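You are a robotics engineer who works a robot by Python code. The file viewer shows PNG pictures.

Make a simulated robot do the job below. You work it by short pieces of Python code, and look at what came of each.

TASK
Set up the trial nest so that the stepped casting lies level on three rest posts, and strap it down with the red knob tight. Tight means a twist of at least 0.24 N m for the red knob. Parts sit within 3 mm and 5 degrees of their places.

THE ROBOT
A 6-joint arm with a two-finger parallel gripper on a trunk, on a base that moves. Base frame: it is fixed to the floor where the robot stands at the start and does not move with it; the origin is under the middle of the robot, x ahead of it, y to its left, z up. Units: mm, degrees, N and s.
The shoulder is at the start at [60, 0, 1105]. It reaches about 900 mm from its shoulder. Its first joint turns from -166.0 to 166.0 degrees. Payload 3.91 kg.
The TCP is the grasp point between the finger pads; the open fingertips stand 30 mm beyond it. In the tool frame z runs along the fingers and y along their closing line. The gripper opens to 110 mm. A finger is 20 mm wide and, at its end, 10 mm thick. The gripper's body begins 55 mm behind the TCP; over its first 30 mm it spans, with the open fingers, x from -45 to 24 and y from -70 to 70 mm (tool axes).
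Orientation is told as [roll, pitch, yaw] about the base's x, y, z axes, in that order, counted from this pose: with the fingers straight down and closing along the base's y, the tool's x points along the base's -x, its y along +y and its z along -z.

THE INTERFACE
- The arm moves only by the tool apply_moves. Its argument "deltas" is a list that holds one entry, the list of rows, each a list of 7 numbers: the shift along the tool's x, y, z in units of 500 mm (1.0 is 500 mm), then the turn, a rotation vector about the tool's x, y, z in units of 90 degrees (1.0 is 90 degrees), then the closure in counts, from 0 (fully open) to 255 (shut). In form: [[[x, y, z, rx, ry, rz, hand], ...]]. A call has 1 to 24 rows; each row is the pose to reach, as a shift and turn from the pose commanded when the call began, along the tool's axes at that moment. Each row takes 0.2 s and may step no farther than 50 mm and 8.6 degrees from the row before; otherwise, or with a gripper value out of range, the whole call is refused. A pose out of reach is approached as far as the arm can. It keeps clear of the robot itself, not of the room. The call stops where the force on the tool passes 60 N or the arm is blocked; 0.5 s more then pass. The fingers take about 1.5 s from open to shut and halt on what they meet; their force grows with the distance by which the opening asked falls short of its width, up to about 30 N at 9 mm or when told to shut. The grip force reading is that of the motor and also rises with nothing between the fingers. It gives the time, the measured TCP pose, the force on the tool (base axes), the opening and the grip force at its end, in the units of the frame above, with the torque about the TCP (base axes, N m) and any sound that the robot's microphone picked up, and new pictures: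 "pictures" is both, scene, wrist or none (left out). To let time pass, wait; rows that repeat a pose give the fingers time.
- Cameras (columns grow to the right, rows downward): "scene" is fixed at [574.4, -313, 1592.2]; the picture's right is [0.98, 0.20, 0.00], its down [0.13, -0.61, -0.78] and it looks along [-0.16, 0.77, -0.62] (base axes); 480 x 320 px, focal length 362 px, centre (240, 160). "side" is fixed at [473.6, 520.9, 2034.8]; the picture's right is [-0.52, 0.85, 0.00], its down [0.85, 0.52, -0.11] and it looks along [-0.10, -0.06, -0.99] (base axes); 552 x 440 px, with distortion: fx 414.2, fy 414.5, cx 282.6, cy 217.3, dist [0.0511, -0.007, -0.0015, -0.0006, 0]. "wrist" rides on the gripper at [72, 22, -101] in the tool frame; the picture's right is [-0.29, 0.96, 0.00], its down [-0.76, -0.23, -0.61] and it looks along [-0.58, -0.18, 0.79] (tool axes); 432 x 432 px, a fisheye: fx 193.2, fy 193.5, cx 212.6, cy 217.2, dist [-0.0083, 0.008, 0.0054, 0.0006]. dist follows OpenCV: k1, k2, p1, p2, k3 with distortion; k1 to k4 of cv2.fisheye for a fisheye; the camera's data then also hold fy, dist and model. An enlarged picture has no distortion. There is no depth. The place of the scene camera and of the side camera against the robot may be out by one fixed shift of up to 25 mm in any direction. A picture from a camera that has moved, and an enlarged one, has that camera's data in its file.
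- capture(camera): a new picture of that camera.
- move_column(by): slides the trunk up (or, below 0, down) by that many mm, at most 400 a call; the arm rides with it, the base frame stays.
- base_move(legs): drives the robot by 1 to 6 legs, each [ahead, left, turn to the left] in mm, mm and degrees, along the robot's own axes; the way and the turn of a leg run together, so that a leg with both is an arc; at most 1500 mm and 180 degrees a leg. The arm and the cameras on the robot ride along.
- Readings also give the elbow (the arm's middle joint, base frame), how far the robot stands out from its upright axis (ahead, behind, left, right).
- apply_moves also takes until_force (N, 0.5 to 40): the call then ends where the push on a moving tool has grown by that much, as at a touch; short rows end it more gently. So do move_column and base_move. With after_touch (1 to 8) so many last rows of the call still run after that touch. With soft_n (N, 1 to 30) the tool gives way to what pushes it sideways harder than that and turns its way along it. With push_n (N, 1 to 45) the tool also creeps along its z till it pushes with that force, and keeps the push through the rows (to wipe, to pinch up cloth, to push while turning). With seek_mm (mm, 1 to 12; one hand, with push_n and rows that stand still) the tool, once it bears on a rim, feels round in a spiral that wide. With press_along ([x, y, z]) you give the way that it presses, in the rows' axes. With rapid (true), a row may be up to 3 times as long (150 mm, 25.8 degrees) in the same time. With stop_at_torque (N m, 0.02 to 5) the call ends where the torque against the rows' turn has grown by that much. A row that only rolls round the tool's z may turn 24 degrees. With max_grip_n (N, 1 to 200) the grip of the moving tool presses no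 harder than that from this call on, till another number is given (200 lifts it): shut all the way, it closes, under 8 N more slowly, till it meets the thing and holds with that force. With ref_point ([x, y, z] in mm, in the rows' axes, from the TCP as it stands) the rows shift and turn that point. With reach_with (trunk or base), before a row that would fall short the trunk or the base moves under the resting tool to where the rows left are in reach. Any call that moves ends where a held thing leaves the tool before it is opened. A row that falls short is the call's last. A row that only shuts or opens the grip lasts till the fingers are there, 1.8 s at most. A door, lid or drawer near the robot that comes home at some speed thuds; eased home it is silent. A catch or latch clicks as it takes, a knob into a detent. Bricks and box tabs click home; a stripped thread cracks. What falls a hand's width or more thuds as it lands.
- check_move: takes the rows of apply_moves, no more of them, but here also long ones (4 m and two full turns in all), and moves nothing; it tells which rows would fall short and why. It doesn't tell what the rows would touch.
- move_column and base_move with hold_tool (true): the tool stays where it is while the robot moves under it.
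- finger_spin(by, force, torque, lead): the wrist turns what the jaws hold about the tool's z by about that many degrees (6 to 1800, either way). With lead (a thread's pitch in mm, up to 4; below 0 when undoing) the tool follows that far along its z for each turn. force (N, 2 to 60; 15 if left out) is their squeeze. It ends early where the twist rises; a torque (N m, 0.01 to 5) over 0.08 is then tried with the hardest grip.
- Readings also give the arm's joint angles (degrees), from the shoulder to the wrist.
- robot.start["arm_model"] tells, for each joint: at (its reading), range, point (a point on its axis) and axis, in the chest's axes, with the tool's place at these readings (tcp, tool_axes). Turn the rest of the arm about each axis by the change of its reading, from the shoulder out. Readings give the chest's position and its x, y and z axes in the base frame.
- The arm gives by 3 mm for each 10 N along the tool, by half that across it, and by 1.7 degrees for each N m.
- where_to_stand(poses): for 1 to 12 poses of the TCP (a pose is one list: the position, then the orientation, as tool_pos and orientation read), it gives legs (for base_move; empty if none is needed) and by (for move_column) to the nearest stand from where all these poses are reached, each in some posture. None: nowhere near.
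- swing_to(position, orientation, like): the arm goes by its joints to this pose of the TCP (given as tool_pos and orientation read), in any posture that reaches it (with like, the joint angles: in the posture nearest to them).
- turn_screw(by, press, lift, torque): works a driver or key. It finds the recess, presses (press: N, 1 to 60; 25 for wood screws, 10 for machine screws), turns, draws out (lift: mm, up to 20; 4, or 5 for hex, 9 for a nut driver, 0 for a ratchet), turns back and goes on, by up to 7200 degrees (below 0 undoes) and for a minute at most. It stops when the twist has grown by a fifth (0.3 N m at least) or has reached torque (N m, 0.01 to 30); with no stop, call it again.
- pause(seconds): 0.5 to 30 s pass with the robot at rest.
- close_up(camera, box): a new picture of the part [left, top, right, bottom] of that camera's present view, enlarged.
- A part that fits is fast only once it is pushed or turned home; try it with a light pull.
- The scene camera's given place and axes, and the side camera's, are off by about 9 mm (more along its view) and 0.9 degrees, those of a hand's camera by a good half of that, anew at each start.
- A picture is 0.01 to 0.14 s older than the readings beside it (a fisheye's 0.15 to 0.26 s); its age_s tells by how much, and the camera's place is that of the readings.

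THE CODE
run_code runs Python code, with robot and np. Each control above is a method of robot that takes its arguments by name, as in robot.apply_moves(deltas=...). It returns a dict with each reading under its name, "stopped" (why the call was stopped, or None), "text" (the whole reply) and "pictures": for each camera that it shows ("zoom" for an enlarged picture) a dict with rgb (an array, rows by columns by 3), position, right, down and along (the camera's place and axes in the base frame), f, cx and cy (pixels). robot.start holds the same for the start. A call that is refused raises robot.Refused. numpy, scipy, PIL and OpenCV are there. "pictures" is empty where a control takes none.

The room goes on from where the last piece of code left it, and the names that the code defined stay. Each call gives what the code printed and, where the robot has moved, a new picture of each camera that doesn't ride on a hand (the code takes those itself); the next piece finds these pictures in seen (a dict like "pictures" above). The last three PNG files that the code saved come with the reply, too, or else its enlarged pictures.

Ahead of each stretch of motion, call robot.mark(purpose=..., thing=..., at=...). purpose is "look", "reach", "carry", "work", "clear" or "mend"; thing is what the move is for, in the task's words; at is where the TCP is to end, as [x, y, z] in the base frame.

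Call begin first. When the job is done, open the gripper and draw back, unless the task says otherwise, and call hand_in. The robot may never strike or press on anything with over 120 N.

Request:
begin()

```text
The code runs in /workdir/runs/start0.
time: 0.0
tool_pos: [358.3, -7.6, 1248.8]
orientation: [0.0, 0.0, 0.0]
force: [-0.9, -0.2, 0.1]
moment: [0.02, 0.01, -0.03]
opening: 109.8
gripper_force: 0.0
joint angles: [1.5, -1.4, 0.0, 88.7, 0.0, 92.7, -1.5]
elbow: [20.3, 2.1, 1467.9]
trunk travel left (down, up): [-545.0, 45.0]
robot x, y, heading: [-1.7, 2.3, 0.1]
stands out: [403.0, 296.0, 296.0, 296.0]
chest position: [0.5, 1.4, 1105.3]
chest axes: [[1.0, 0.0, -0.0001], [0.0, 1.0, -0.0005], [0.0001, 0.0005, 1.0]]
at 0 s; pictures: scene, side
```

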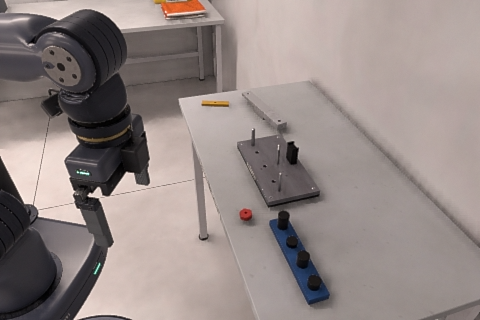

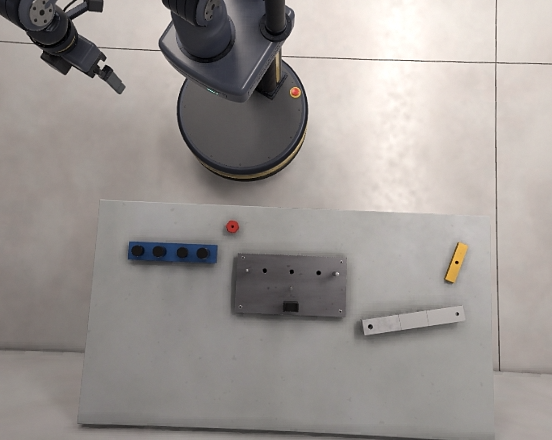

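```python
import json
print({k:v for k,v in robot.start.items() if k not in('pictures',)})
for k,p in robot.start['pictures'].items():
    print(k,{a:b for a,b in p.items() if a!='rgb'})
r=robot.close_up(camera='side',box=[220,235,360,335])
print(r['text'])
r=robot.close_up(camera='side',box=[350,230,480,350])
r=robot.close_up(camera='side',box=[115,205,255,285])
```

```text
{'stopped': None, 'text': 'time: 0.0\ntool_pos: [358.3, -7.6, 1248.8]\norientation: [0.0, 0.0, 0.0]\nforce: [-0.9, -0.2, 0.1]\nmoment: [0.02, 0.01, -0.03]\nopening: 109.8\ngripper_force: 0.0\njoint angles: [1.5, -1.4, 0.0, 88.7, 0.0, 92.7, -1.5]\nelbow: [20.3, 2.1, 1467.9]\ntrunk travel left (down, up): [-545.0, 45.0]\nrobot x, y, heading: [-1.7, 2.3, 0.1]\nstands out: [403.0, 296.0, 296.0, 296.0]\nchest position: [0.5, 1.4, 1105.3]\nchest axes: [[1.0, 0.0, -0.0001], [0.0, 1.0, -0.0005], [0.0001, 0.0005, 1.0]]', 'time': 0.0, 'tool_pos': [358.3, -7.6, 1248.8], 'orientation': [0.0, 0.0, 0.0], 'force': [-0.9, -0.2, 0.1], 'moment': [0.02, 0.01, -0.03], 'opening': 109.8, 'gripper_force': 0.0, 'joint angles': [1.5, -1.4, 0.0, 88.7, 0.0, 92.7, -1.5], 'elbow': [20.3, 2.1, 1467.9], 'trunk travel left (down, up)': [-545.0, 45.0], 'robot x, y, heading': [-1.7, 2.3, 0.1], 'stands out': [403.0, 296.0, 296.0, 296.0], 'chest position': [0.5, 1.4, 1105.3], 'chest axes': [[1.0, 0.0, -0.0001], [0.0, 1.0, -0.0005], [0.0001, 0.0005, 1.0]], 'arm_model': {'at': [1.54, -1.44, 0.0, 88.71, 0.01, 92.73, -1.53], 'range': [[-164.0, 164.0], [-84.0, 118.0], [0.0, 0.0], [2.0, 152.0], [-164.0, 164.0], [-115.0, 115.0], [-172.0, 172.0]], 'point': [[59.9, -0.4, -165.5], [59.9, -0.5, 0.2], [57.1, -0.5, 109.3], [20.7, 0.4, 363.3], [129.5, -2.5, 338.5], [357.7, -8.6, 349.3], [357.7, -8.6, 279.3]], 'axis': [[0.0001, 0.0005, -1.0], [0.0268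, 0.9996, 0.0005], [0.0, 0.0, 0.0], [0.0268, 0.9996, 0.0005], [0.9985, -0.0268, 0.0477], [0.0268, 0.9996, 0.0006], [0.0001, 0.0006, -1.0]], 'slides': [False, False, False, False, False, False, False], 'tcp': [357.7, -8.5, 144.3], 'tool_axes': [[-1.0, 0.0001, -0.0001], [0.0001, 1.0, 0.0006], [0.0001, 0.0006, -1.0]]}}
scene {'position': array([ 574.4, -313. , 1592.2]), 'right': array([0.9788, 0.205 , 0.    ]), 'down': array([ 0.1276, -0.6094, -0.7825]), 'along': array([-0.1604,  0.7659, -0.6226]), 'f': 361.7, 'cx': 240.0, 'cy': 160.0, 'age_s': 0.045}
wrist {'position': array([ 285.1,   14.2, 1348.7]), 'right': array([ 2.90e-01,  9.57e-01, -6.00e-04]), 'down': array([ 0.76  , -0.2299,  0.6079]), 'along': array([ 0.5817, -0.1767, -0.794 ]), 'f': 193.2, 'cx': 212.6, 'cy': 217.2, 'fy': 193.5, 'dist': array([-0.0083,  0.008 ,  0.0054,  0.0006]), 'model': 'fisheye', 'age_s': 0.233}
side {'position': array([ 473.6,  520.9, 2034.8]), 'right': array([-0.5229,  0.8524,  0.    ]), 'down': array([ 0.8469,  0.5195, -0.1131]), 'along': array([-0.0964, -0.0592, -0.9936]), 'f': 414.2, 'cx': 282.6, 'cy': 217.3, 'fy': 414.5, 'dist': array([ 0.0511, -0.007 , -0.0015, -0.0006,  0.    ]), 'model': 'radial', 'age_s': 0.021}
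3.95 times; it has an f, cx and cy of its own
at 0 s; pictures: 002_zoom.png, 003_zoom.png, 004_zoom.png
```

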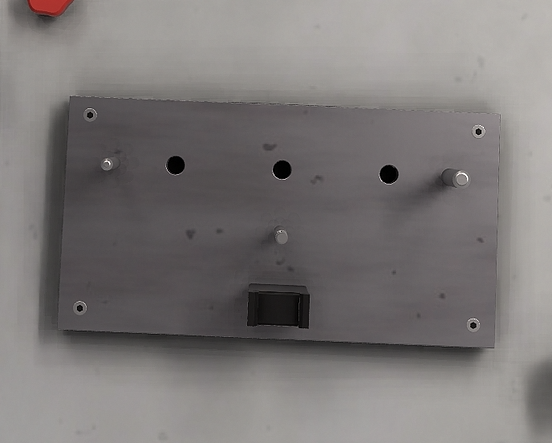

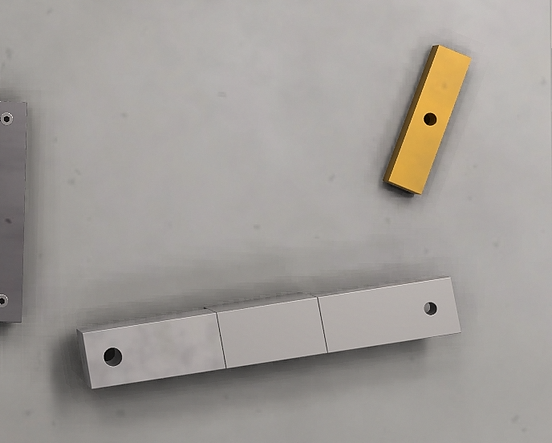

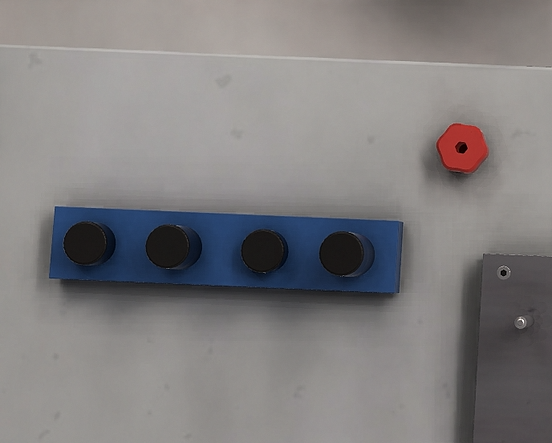

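```python
r1=robot.close_up(camera='scene',box=[225,115,345,215])
r2=robot.close_up(camera='scene',box=[190,75,310,145])
r3=robot.close_up(camera='scene',box=[225,195,345,315])
for r in(r1,r2,r3):
    p=r['pictures']['zoom'];print(p['rgb'].shape,{a:b for a,b in p.items() if a!='rgb'})
```

```text
(320, 480, 3) {'position': array([ 574.4, -313. , 1592.2]), 'right': array([0.9788, 0.205 , 0.    ]), 'down': array([ 0.1276, -0.6094, -0.7825]), 'along': array([-0.1604,  0.7659, -0.6226]), 'f': 1157.6, 'cx': 96.0, 'cy': 144.0, 'age_s': 0.045}
(320, 480, 3) {'position': array([ 574.4, -313. , 1592.2]), 'right': array([0.9788, 0.205 , 0.    ]), 'down': array([ 0.1276, -0.6094, -0.7825]), 'along': array([-0.1604,  0.7659, -0.6226]), 'f': 1447.0, 'cx': 200.0, 'cy': 360.0, 'age_s': 0.045}
(320, 480, 3) {'position': array([ 574.4, -313. , 1592.2]), 'right': array([0.9788, 0.205 , 0.    ]), 'down': array([ 0.1276, -0.6094, -0.7825]), 'along': array([-0.1604,  0.7659, -0.6226]), 'f': 964.6, 'cx': 120.0, 'cy': -93.3, 'age_s': 0.045}
at 0 s; pictures: 005_zoom.png, 006_zoom.png, 007_zoom.png
```

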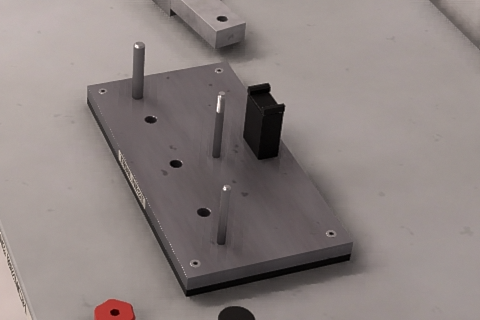

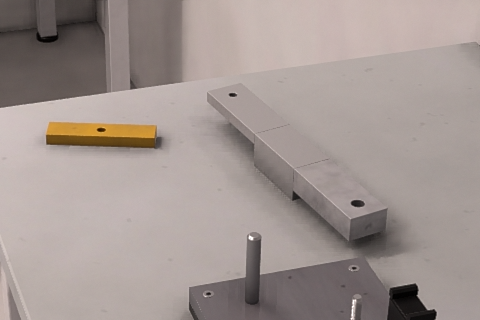

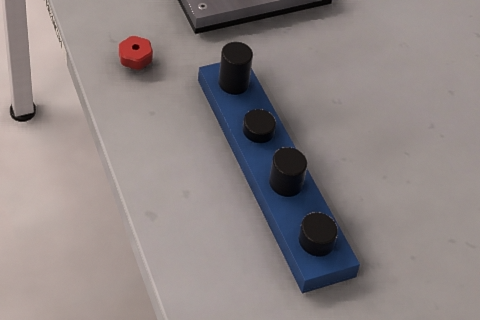

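```python
from PIL import Image
import cv2
Z={}
def zoom(cam,box,name=None,up=2):
    r=robot.close_up(camera=cam,box=box); p=r['pictures']['zoom']
    if name:
        Z[name]=p
        im=Image.fromarray(p['rgb']); im=im.resize((im.width*up,im.height*up),Image.BICUBIC); im.save(name+'.png')
    return p
zoom('scene',[235,85,295,125],'s_cast1')
zoom('scene',[255,105,303,137],'s_cast2')
zoom('scene',[230,145,290,185],'s_label')
```

```text
at 0 s; pictures: s_cast1.png, s_cast2.png, s_label.png
```

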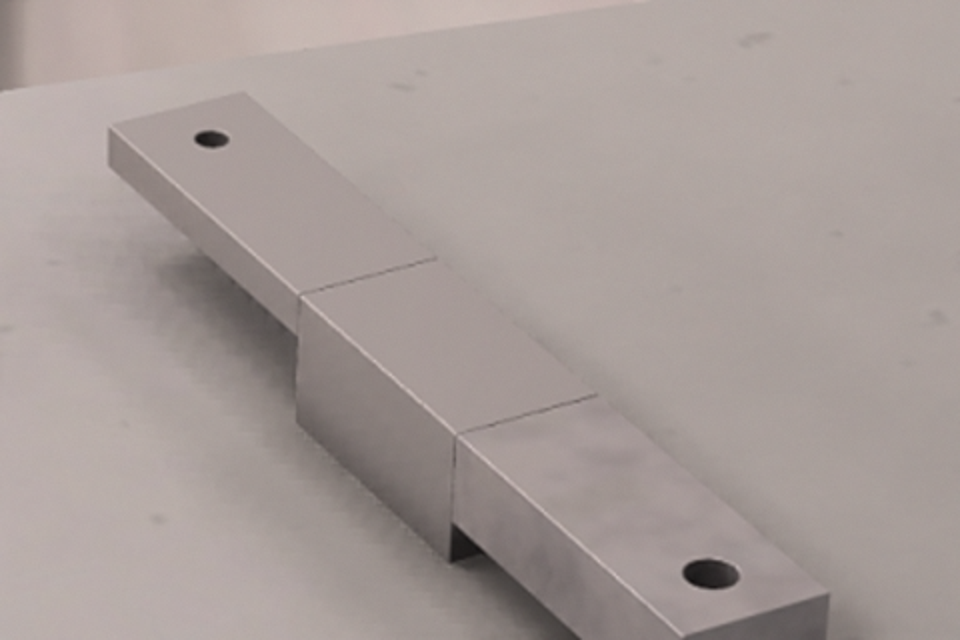

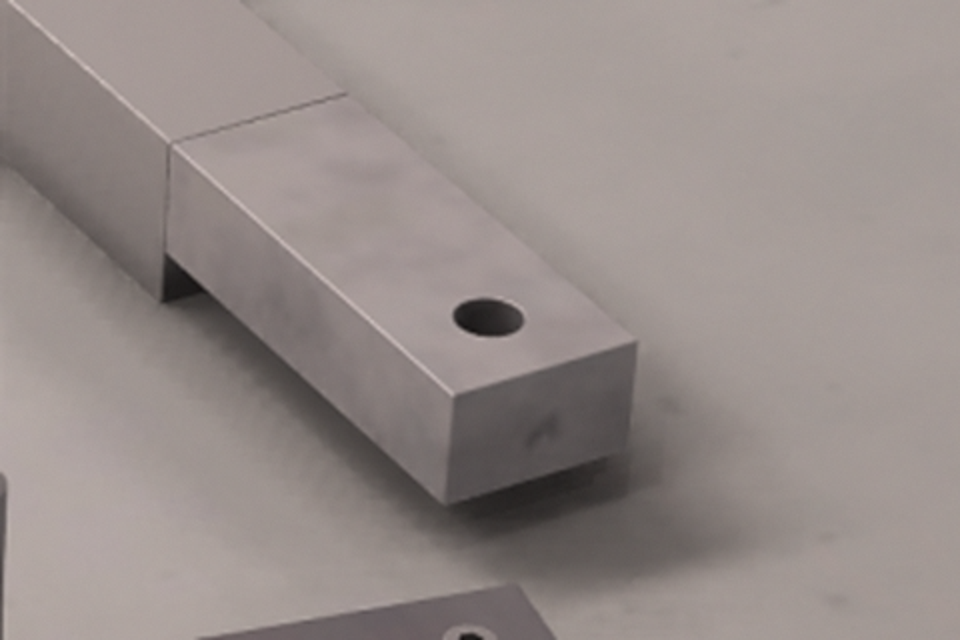

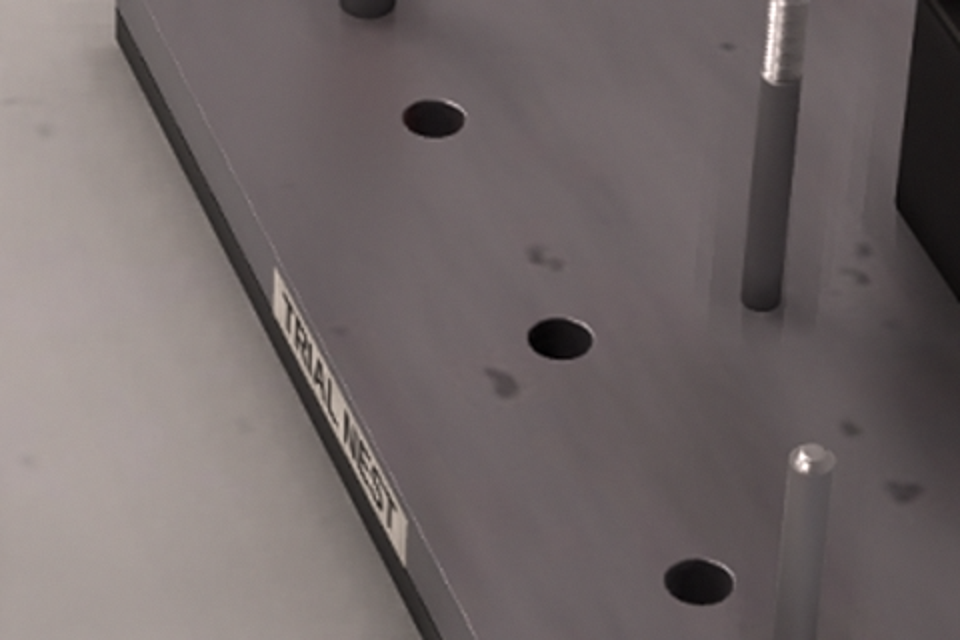

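```python
zoom('scene',[230,200,310,253],'s_post1')
zoom('scene',[270,245,350,305],'s_post2')
zoom('scene',[240,122,320,175],'s_plate1')
```

```text
at 0 s; pictures: s_post1.png, s_post2.png, s_plate1.png
```

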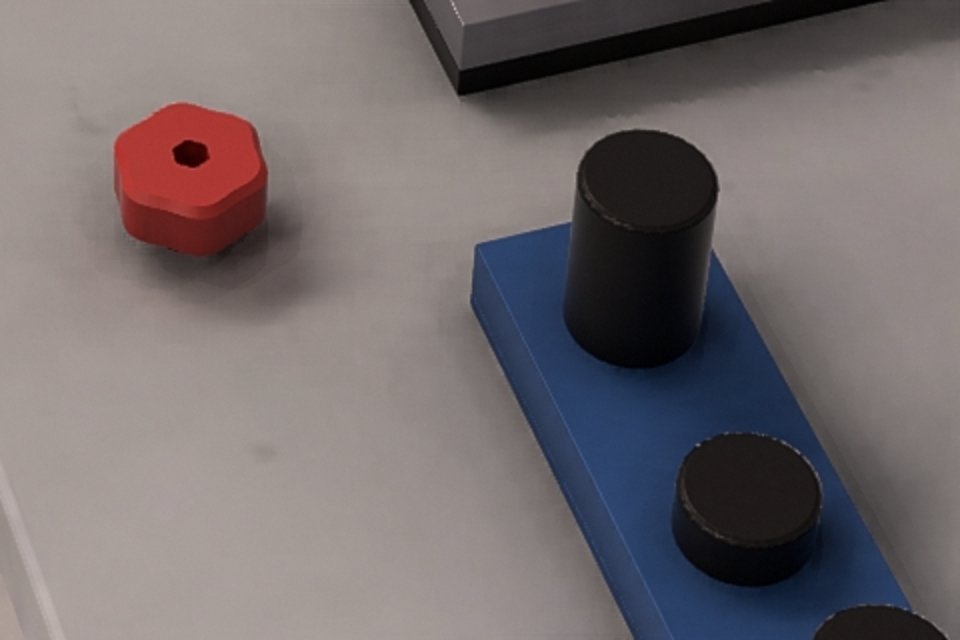

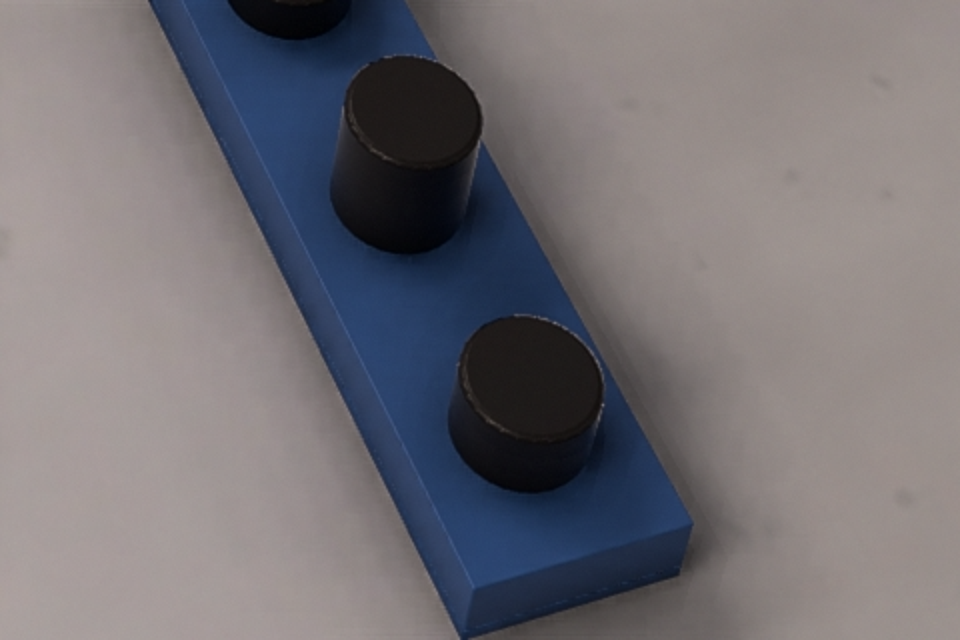

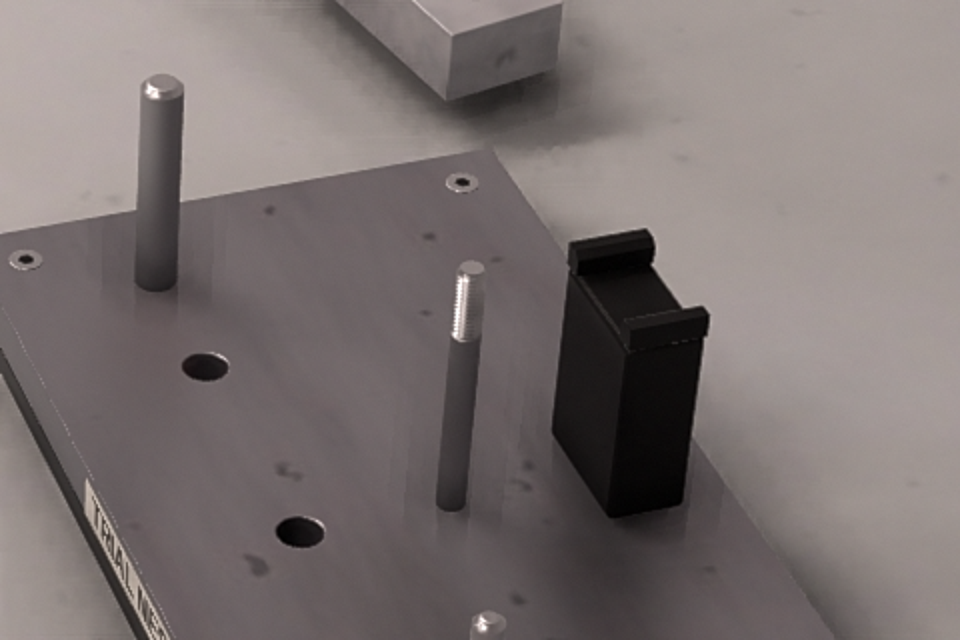

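```python
zoom('scene',[250,160,330,213],'s_plate2')
zoom('scene',[190,85,250,125],'s_strap')
zoom('scene',[228,200,264,224],'s_knob')
```

```text
at 0 s; pictures: s_plate2.png, s_strap.png, s_knob.png
```

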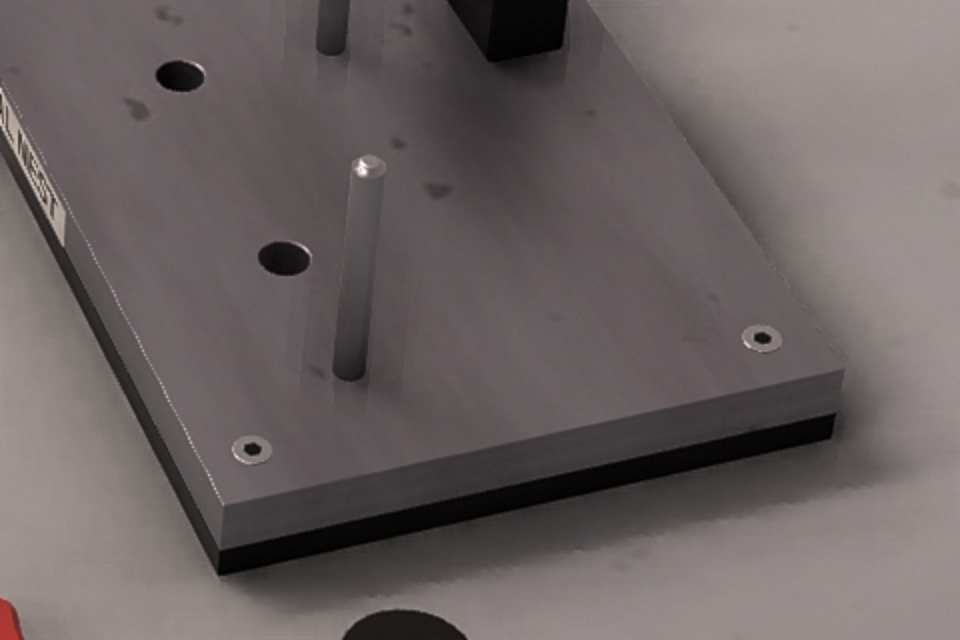

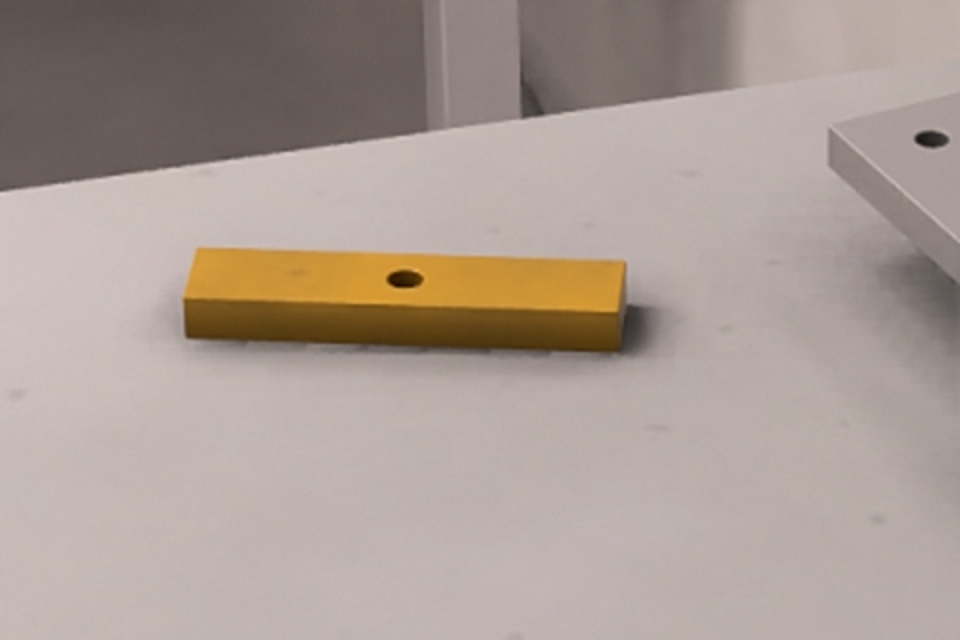

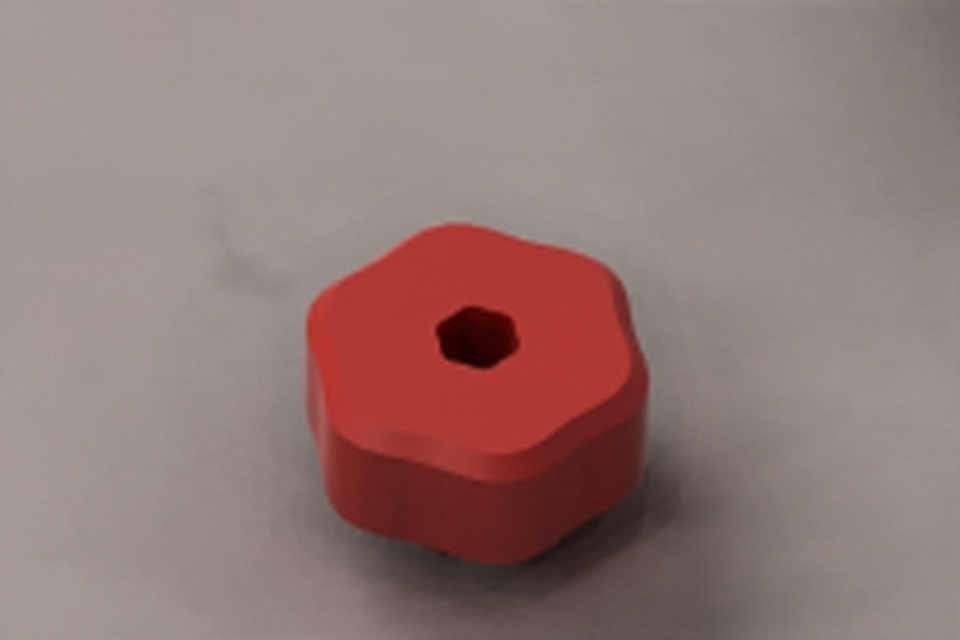

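```python
zoom('side',[222,245,314,318],'t_plate1')
zoom('side',[268,248,360,322],'t_plate2')
zoom('side',[355,280,470,360],'t_cast')
```

```text
at 0 s; pictures: t_plate1.png, t_plate2.png, t_cast.png
```

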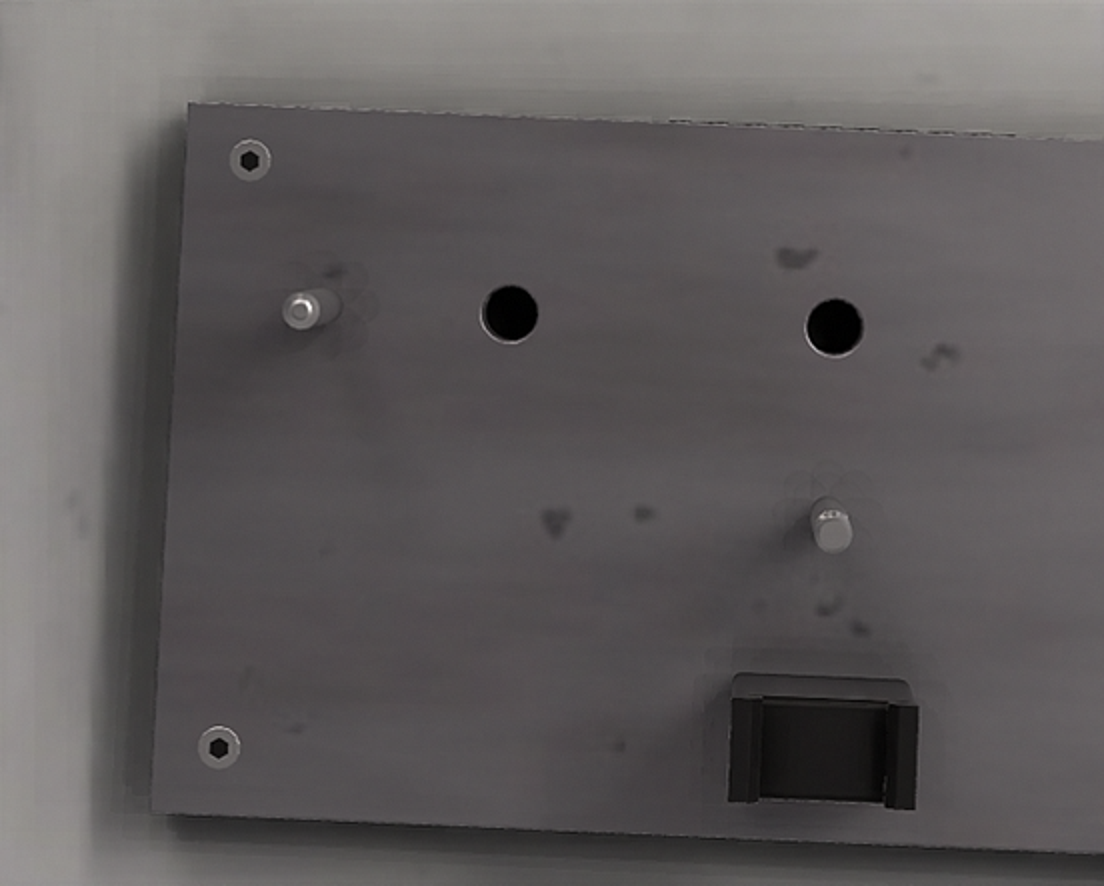

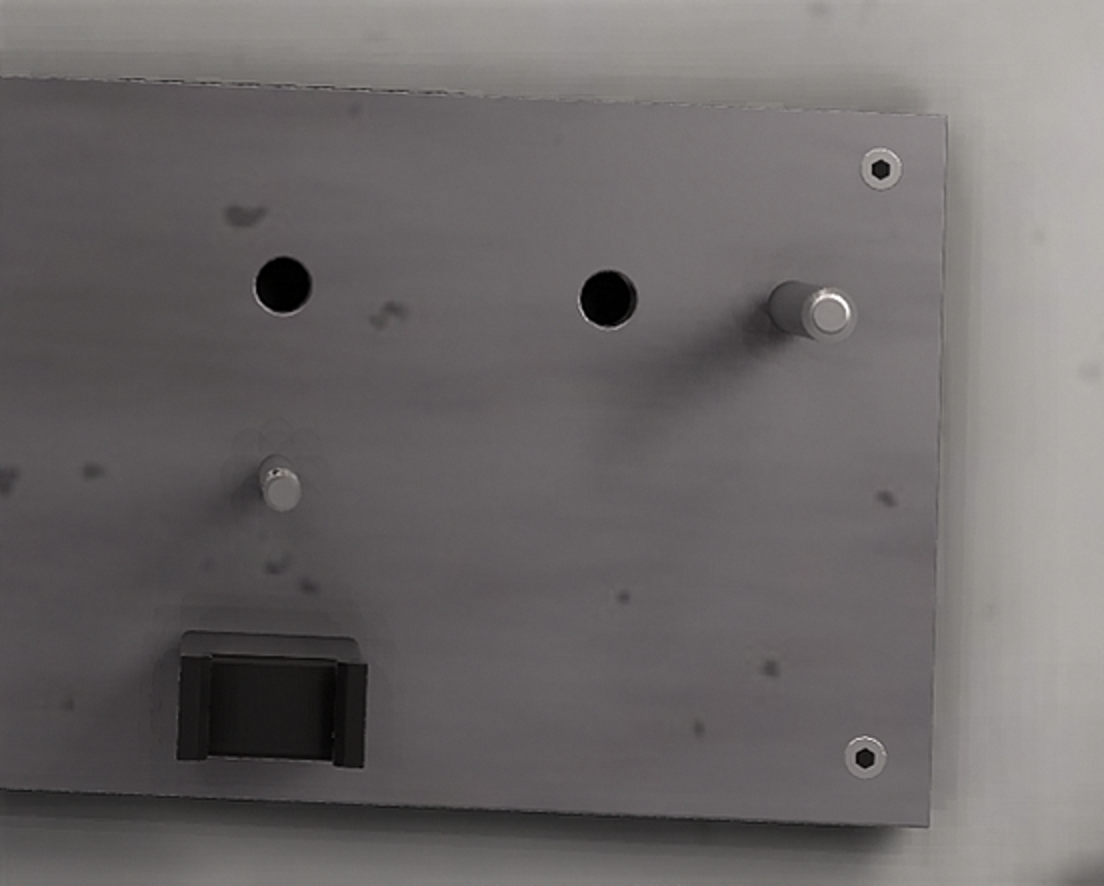

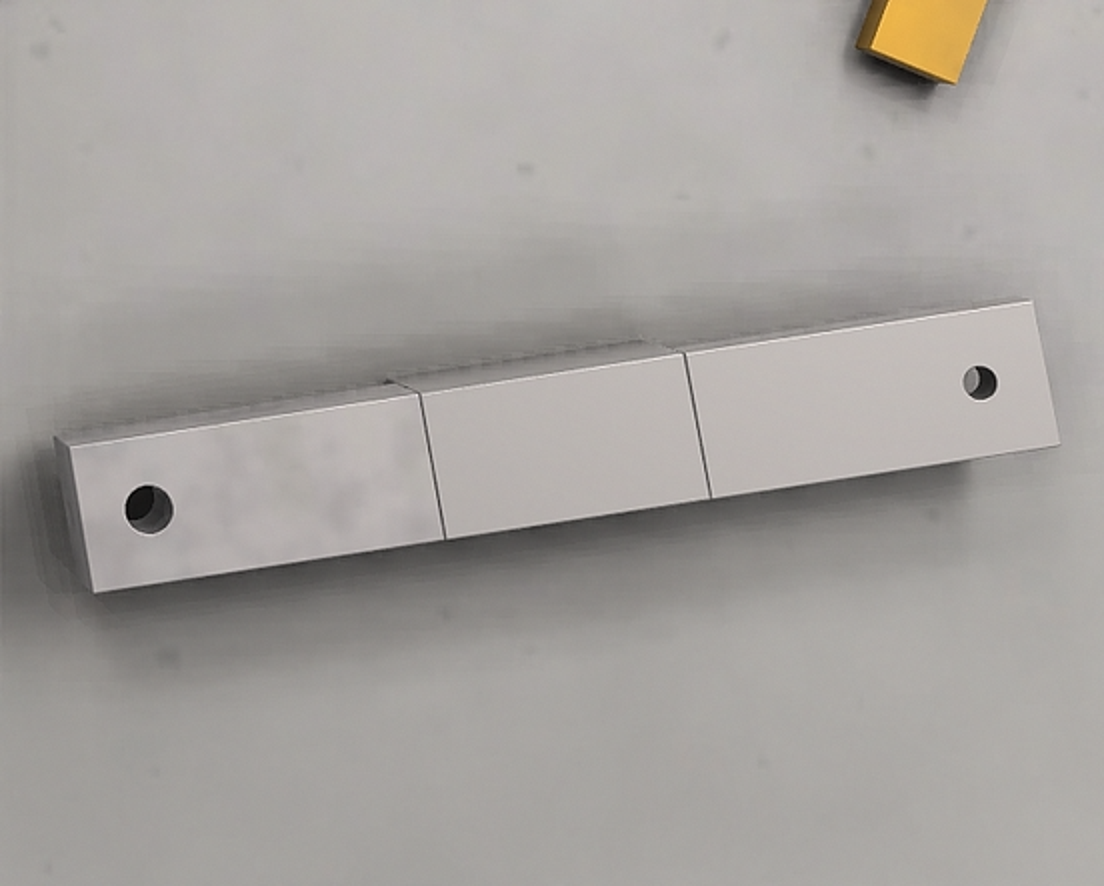

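```python
zoom('side',[124,215,224,290],'t_rack')
zoom('side',[200,200,262,250],'t_knob')
zoom('side',[415,230,495,295],'t_strap')
```

```text
at 0 s; pictures: t_rack.png, t_knob.png, t_strap.png
```

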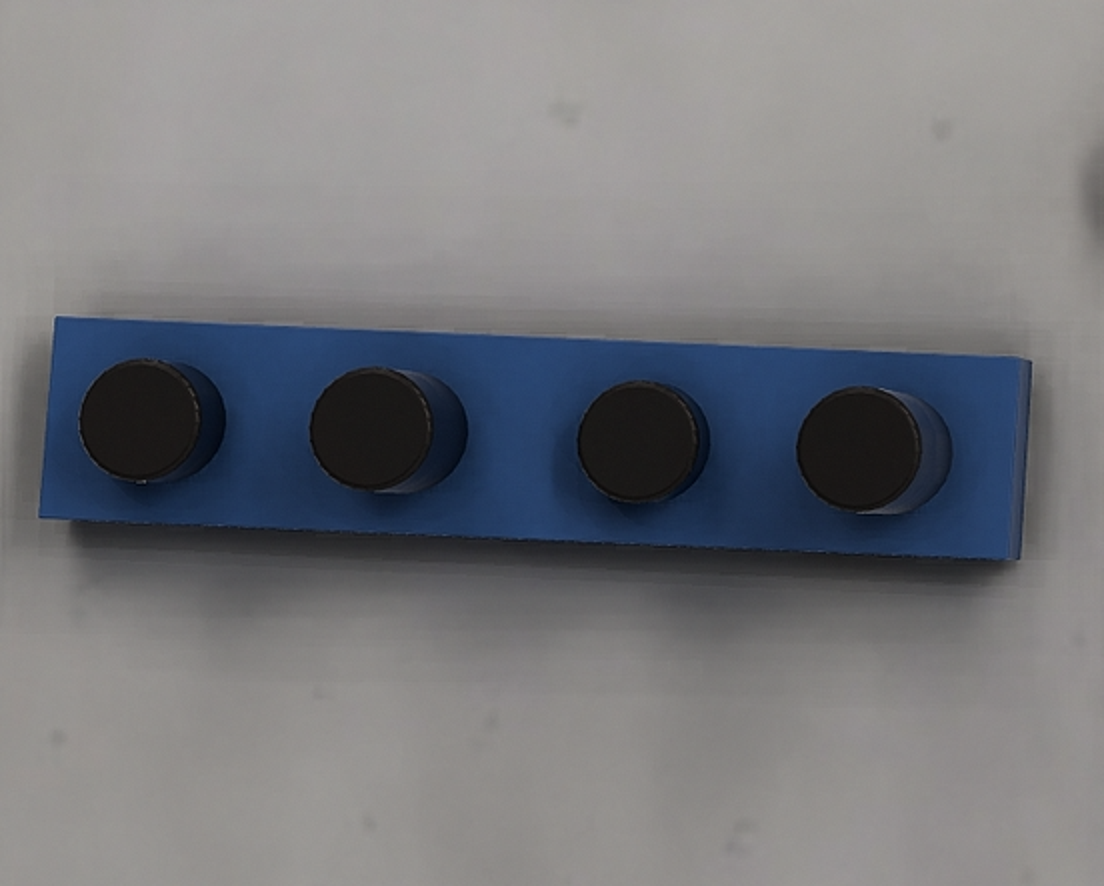

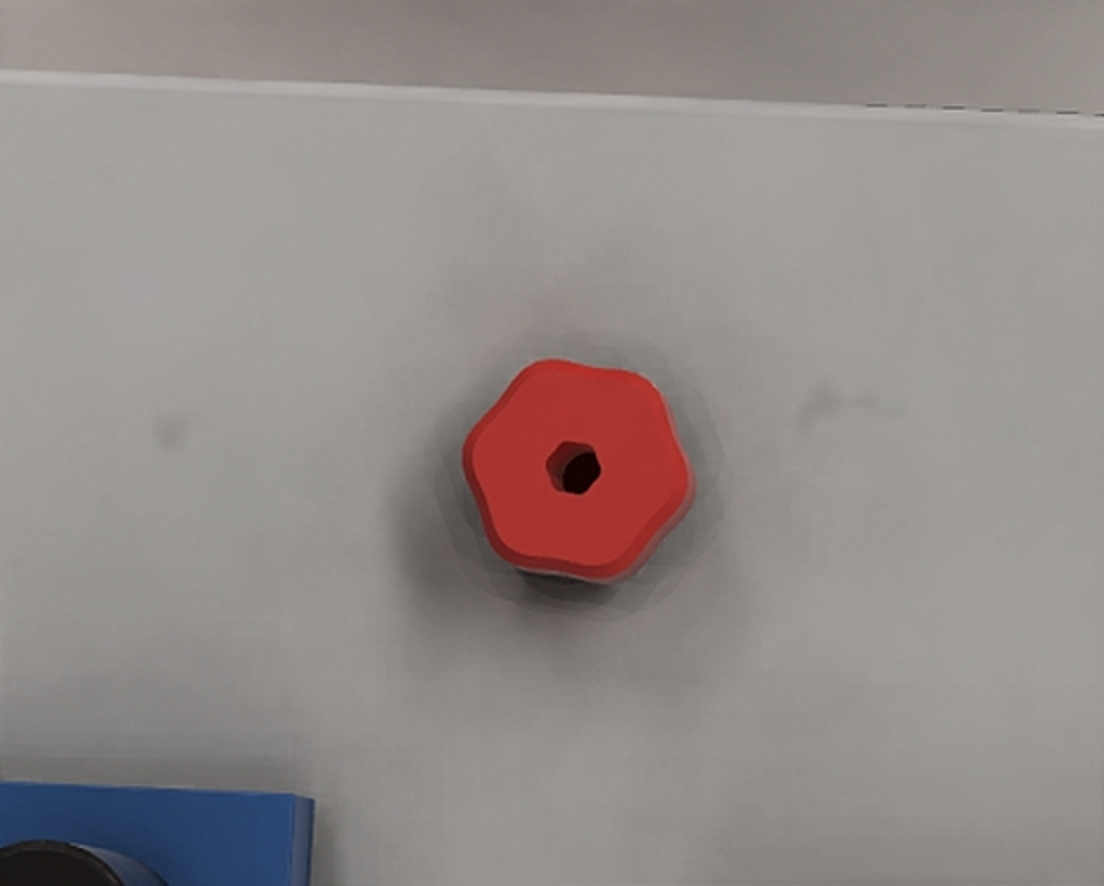

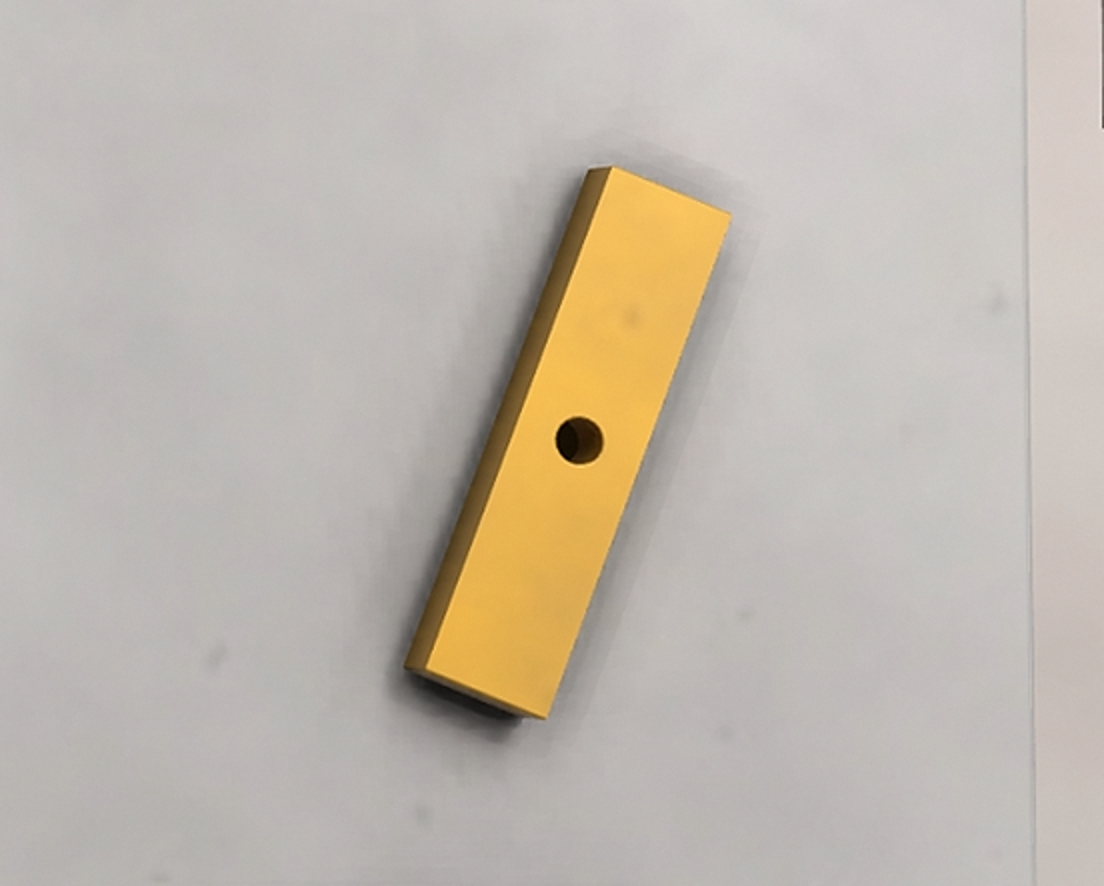

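```python
from scipy.spatial.transform import Rotation as Rot
from scipy.optimize import least_squares
np.set_printoptions(precision=2,suppress=True,linewidth=160)
def camray(name,u,v,up=2):
    p=Z[name]; return np.array([(u/up-p['cx'])/p['f'],(v/up-p['cy'])/p['f'],1.0])
def camR(p):
    R=np.array([p['right'],p['down'],p['along']]).T
    U,S,Vt=np.linalg.svd(R);return U@Vt
def tri(rays):
    A=np.zeros((3,3));b=np.zeros(3)
    for o,d in rays:
        d=d/np.linalg.norm(d);M=np.eye(3)-np.outer(d,d);A+=M;b+=M@o
    X=np.linalg.solve(A,b)
    return X,[np.linalg.norm(np.cross(X-o,d/np.linalg.norm(d))) for o,d in rays]
obs={
'scrA':[('t_plate1',250,160),('s_plate2',252,449)],
'scrB':[('t_plate1',218.5,747.5),('s_plate2',762,338)],
'scrC':[('t_plate2',881,169),('s_plate1',25,259)],
'scrD':[('t_plate2',865,757.5),('s_plate1',462,182)],
'h1':[('t_plate1',510,314),('s_plate2',285,258)],
'h2':[('t_plate1',834,327),('s_plate1',300.5,532)],
'h3':[('t_plate2',608,299),('s_plate1',206,366)],
'pinS':[('t_plate1',300,311),('s_plate2',369,161)],
'pinB':[('t_plate2',830,314),('s_plate1',162,81)],
'stud':[('t_plate1',832,534),('s_plate1',471,268)],
'knob':[('t_knob',573,467),('s_knob',477,337)],
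'strap':[('t_strap',579,440),('s_strap',405,279)],
'st1':[('t_strap',611,166),('s_strap',184,298)],
'st2':[('t_strap',732,213),('s_strap',198,248)],
'st3':[('t_strap',547,718),('s_strap',627,261)],
'st4':[('t_strap',426,670),('s_strap',619,311)],
'cB':[('t_cast',149,509),('s_cast1',711,573)],
'cS':[('t_cast',980,382),('s_cast1',211,139)],
'c1':[('t_cast',71,446),('s_cast2',454,395)],
'c2':[('t_cast',94,592),('s_cast2',638,341)],
'c3':[('t_cast',1031,301),('s_cast1',108,128)],
'c4':[('t_cast',1060,445),('s_cast1',245,92)],
'c5':[('t_cast',419,393),('s_cast1',456,435)],
'c6':[('t_cast',445,539),('s_cast1',597,394)],
'c7':[('t_cast',685,352),('s_cast1',300,296)],
'c8':[('t_cast',711,498),('s_cast1',437,258)],
'r1':[('t_rack',56,317),('s_post2',473,589)],
'r2':[('t_rack',39,517),('s_post2',693,523)],
'r3':[('t_rack',1020,358),('s_post1',476,246)],
'pA':[('t_rack',858,449),('s_post1',648,180)],
'pB':[('t_rack',638,441),('s_post1',749,488)],
'pC':[('t_rack',371,428),('s_post2',413,110)],
'pD':[('t_rack',140,420),('s_post2',531,377)],
'pl1':[('t_plate1',189,102),('s_plate2',224,505)],
'pl2':[('t_plate1',151,813),('s_plate2',845,369)],
'pl4':[('t_plate2',929,827),('s_plate1',492,149)],
}
for k,o in obs.items():
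    X,e=tri([(Z[n]['position'],camR(Z[n])@camray(n,u,v)) for n,u,v in o]);print(k,X,np.round(e,1))
```

```text
scrA [512.88 417.12 880.19] [2.7 2.7]
scrB [628.64 482.   878.61] [3.8 3.8]
scrC [380.62 656.24 876.98] [2. 2.]
scrD [496.72 721.4  875.53] [2.9 2.9]
h1 [511.44 486.87 878.46] [2.8 2.8]
h2 [475.21 552.12 877.67] [2.5 2.5]
h3 [438.98 617.73 877.09] [2.3 2.3]
pinS [532.18 449.57 944.82] [3. 3.]
pinB [418.46 655.07 942.65] [2.1 2.1]
stud [512.34 572.64 953.03] [2.9 2.9]
knob [454.85 345.18 880.21] [2.2 2.2]
strap [212.48 932.11 861.58] [1.1 1.1]
st1 [160.27 910.47 862.12] [0.6 0.6]
st2 [155.86 936.64 861.61] [0.4 0.4]
st3 [265.17 954.09 860.75] [1.2 1.2]
st4 [269.45 928.07 861.28] [1.4 1.4]
cB [488.57 809.24 885.95] [2.9 2.9]
cS [337.53 990.89 884.09] [2. 2.]
c1 [485.37 782.09 885.78] [2.6 2.6]
c2 [516.01 807.72 885.22] [3. 3.]
c3 [310.34 992.65 883.31] [2. 2.]
c4 [ 341.08 1018.56  883.6 ] [1.9 1.9]
c5 [422.03 857.92 885.29] [2.4 2.4]
c6 [452.4  883.92 885.06] [3. 3.]
c7 [373.76 916.29 884.33] [1.8 1.8]
c8 [404.22 942.05 884.2 ] [2.5 2.5]
r1 [637.04 125.19 879.95] [3.7 3.7]
r2 [680.22 149.29 879.43] [4. 4.]
r3 [521.07 334.95 876.1 ] [2.7 2.7]
pA [557.48 320.65 920.25] [3.1 3.1]
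pB [586.26 268.2  891.16] [3.2 3.2]
pC [615.36 215.54 909.99] [3.4 3.4]
pD [644.43 163.24 898.64] [3.8 3.8]
pl1 [509.03 397.95 879.85] [2.6 2.6]
pl2 [649.   476.67 877.28] [4.1 4.1]
pl4 [502.78 742.11 874.  ] [2.6 2.6]
at 0 s; pictures: none, as the robot has not moved
```

```python
zoom('scene',[30,120,210,260],'s_grip0')
zoom('side',[30,20,140,108],'t_grip0')
r=robot.capture(camera='wrist');W0=r['pictures']['wrist']
Image.fromarray(W0['rgb']).resize((864,864),Image.BICUBIC).save('w0.png')
print(r.keys())
```

```text
dict_keys(['stopped', 'text', 'taken', 'pictures'])
at 0 s; pictures: s_grip0.png, t_grip0.png, w0.png
```

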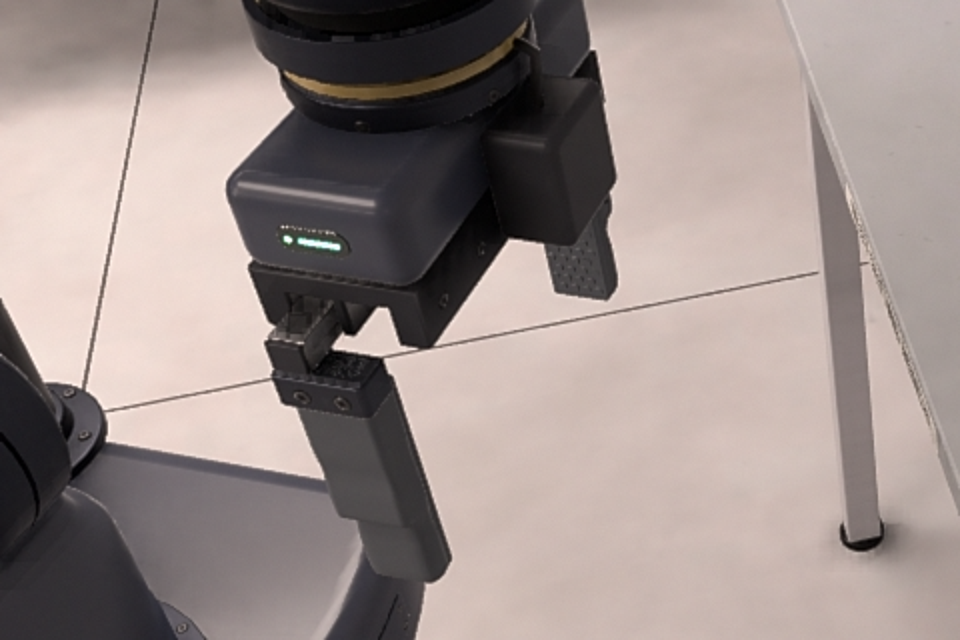

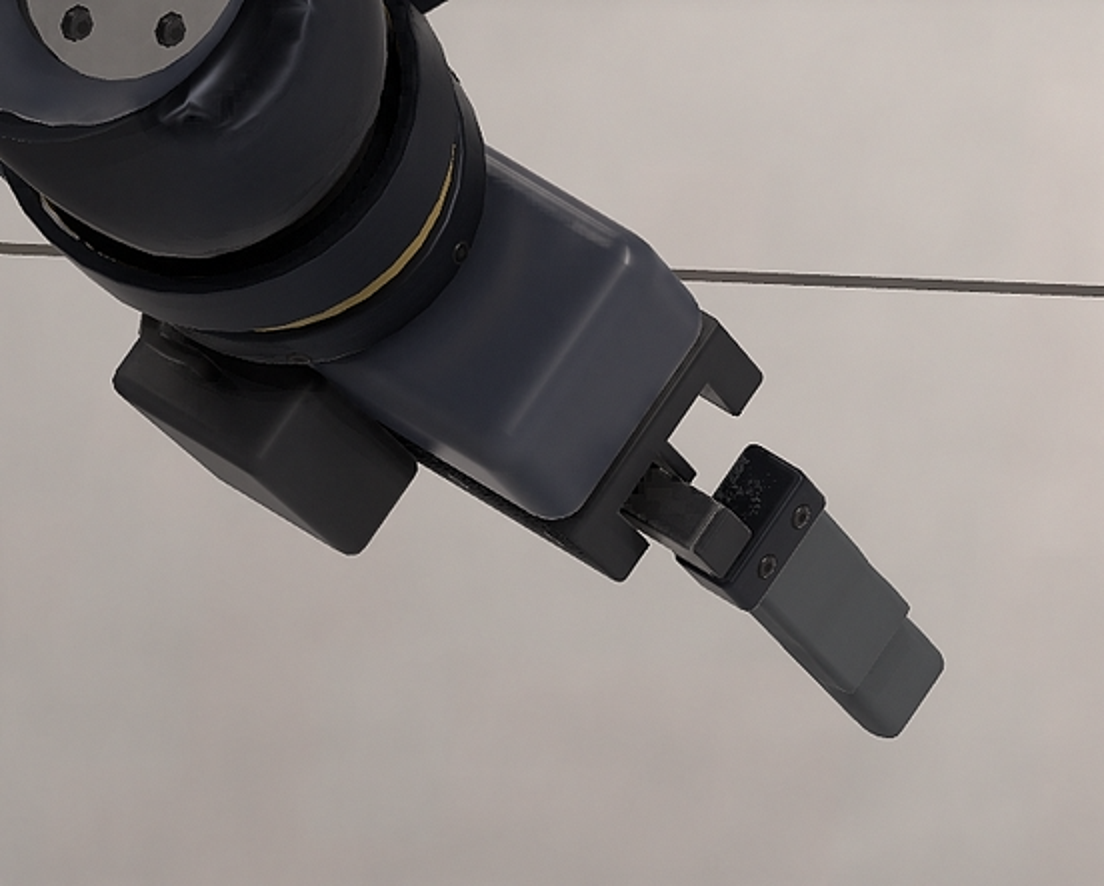

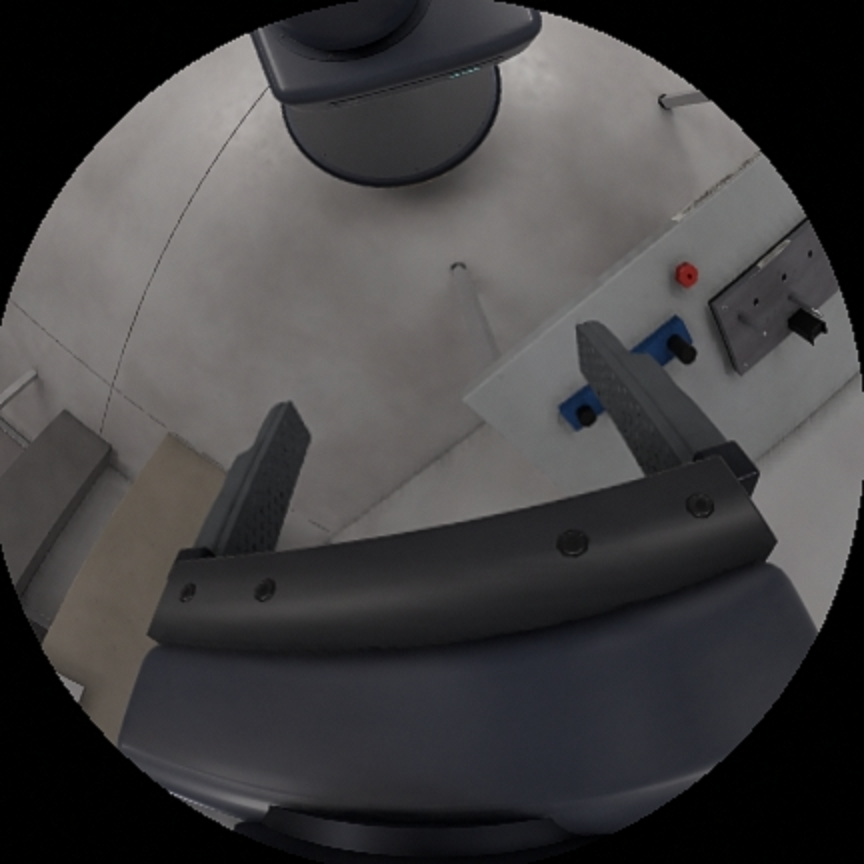

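```python
zoom('wrist',[320,65,392,125],'w0_label')
zoom('wrist',[325,100,425,200],'w0_plate')
zoom('wrist',[270,150,360,240],'w0_rack')
for k in ['w0_label','w0_plate','w0_rack']:
    print({a:b for a,b in Z[k].items() if a!='rgb'},Z[k]['rgb'].shape)
```

```text
{'position': array([ 285.1,   14.2, 1348.7]), 'right': array([ 0.29,  0.96, -0.  ]), 'down': array([ 0.76, -0.23,  0.61]), 'along': array([ 0.58, -0.18, -0.79]), 'f': 277.1, 'cx': -162.5, 'cy': 594.2, 'age_s': 0.233} (432, 432, 3)
{'position': array([ 285.1,   14.2, 1348.7]), 'right': array([ 0.29,  0.96, -0.  ]), 'down': array([ 0.76, -0.23,  0.61]), 'along': array([ 0.58, -0.18, -0.79]), 'f': 211.4, 'cx': -21.6, 'cy': 453.2, 'age_s': 0.233} (432, 432, 3)
{'position': array([ 285.1,   14.2, 1348.7]), 'right': array([ 0.29,  0.96, -0.  ]), 'down': array([ 0.76, -0.23,  0.61]), 'along': array([ 0.58, -0.18, -0.79]), 'f': 613.4, 'cx': -189.0, 'cy': 311.4, 'age_s': 0.233} (432, 432, 3)
at 0 s; pictures: w0_label.png, w0_plate.png, w0_rack.png
```

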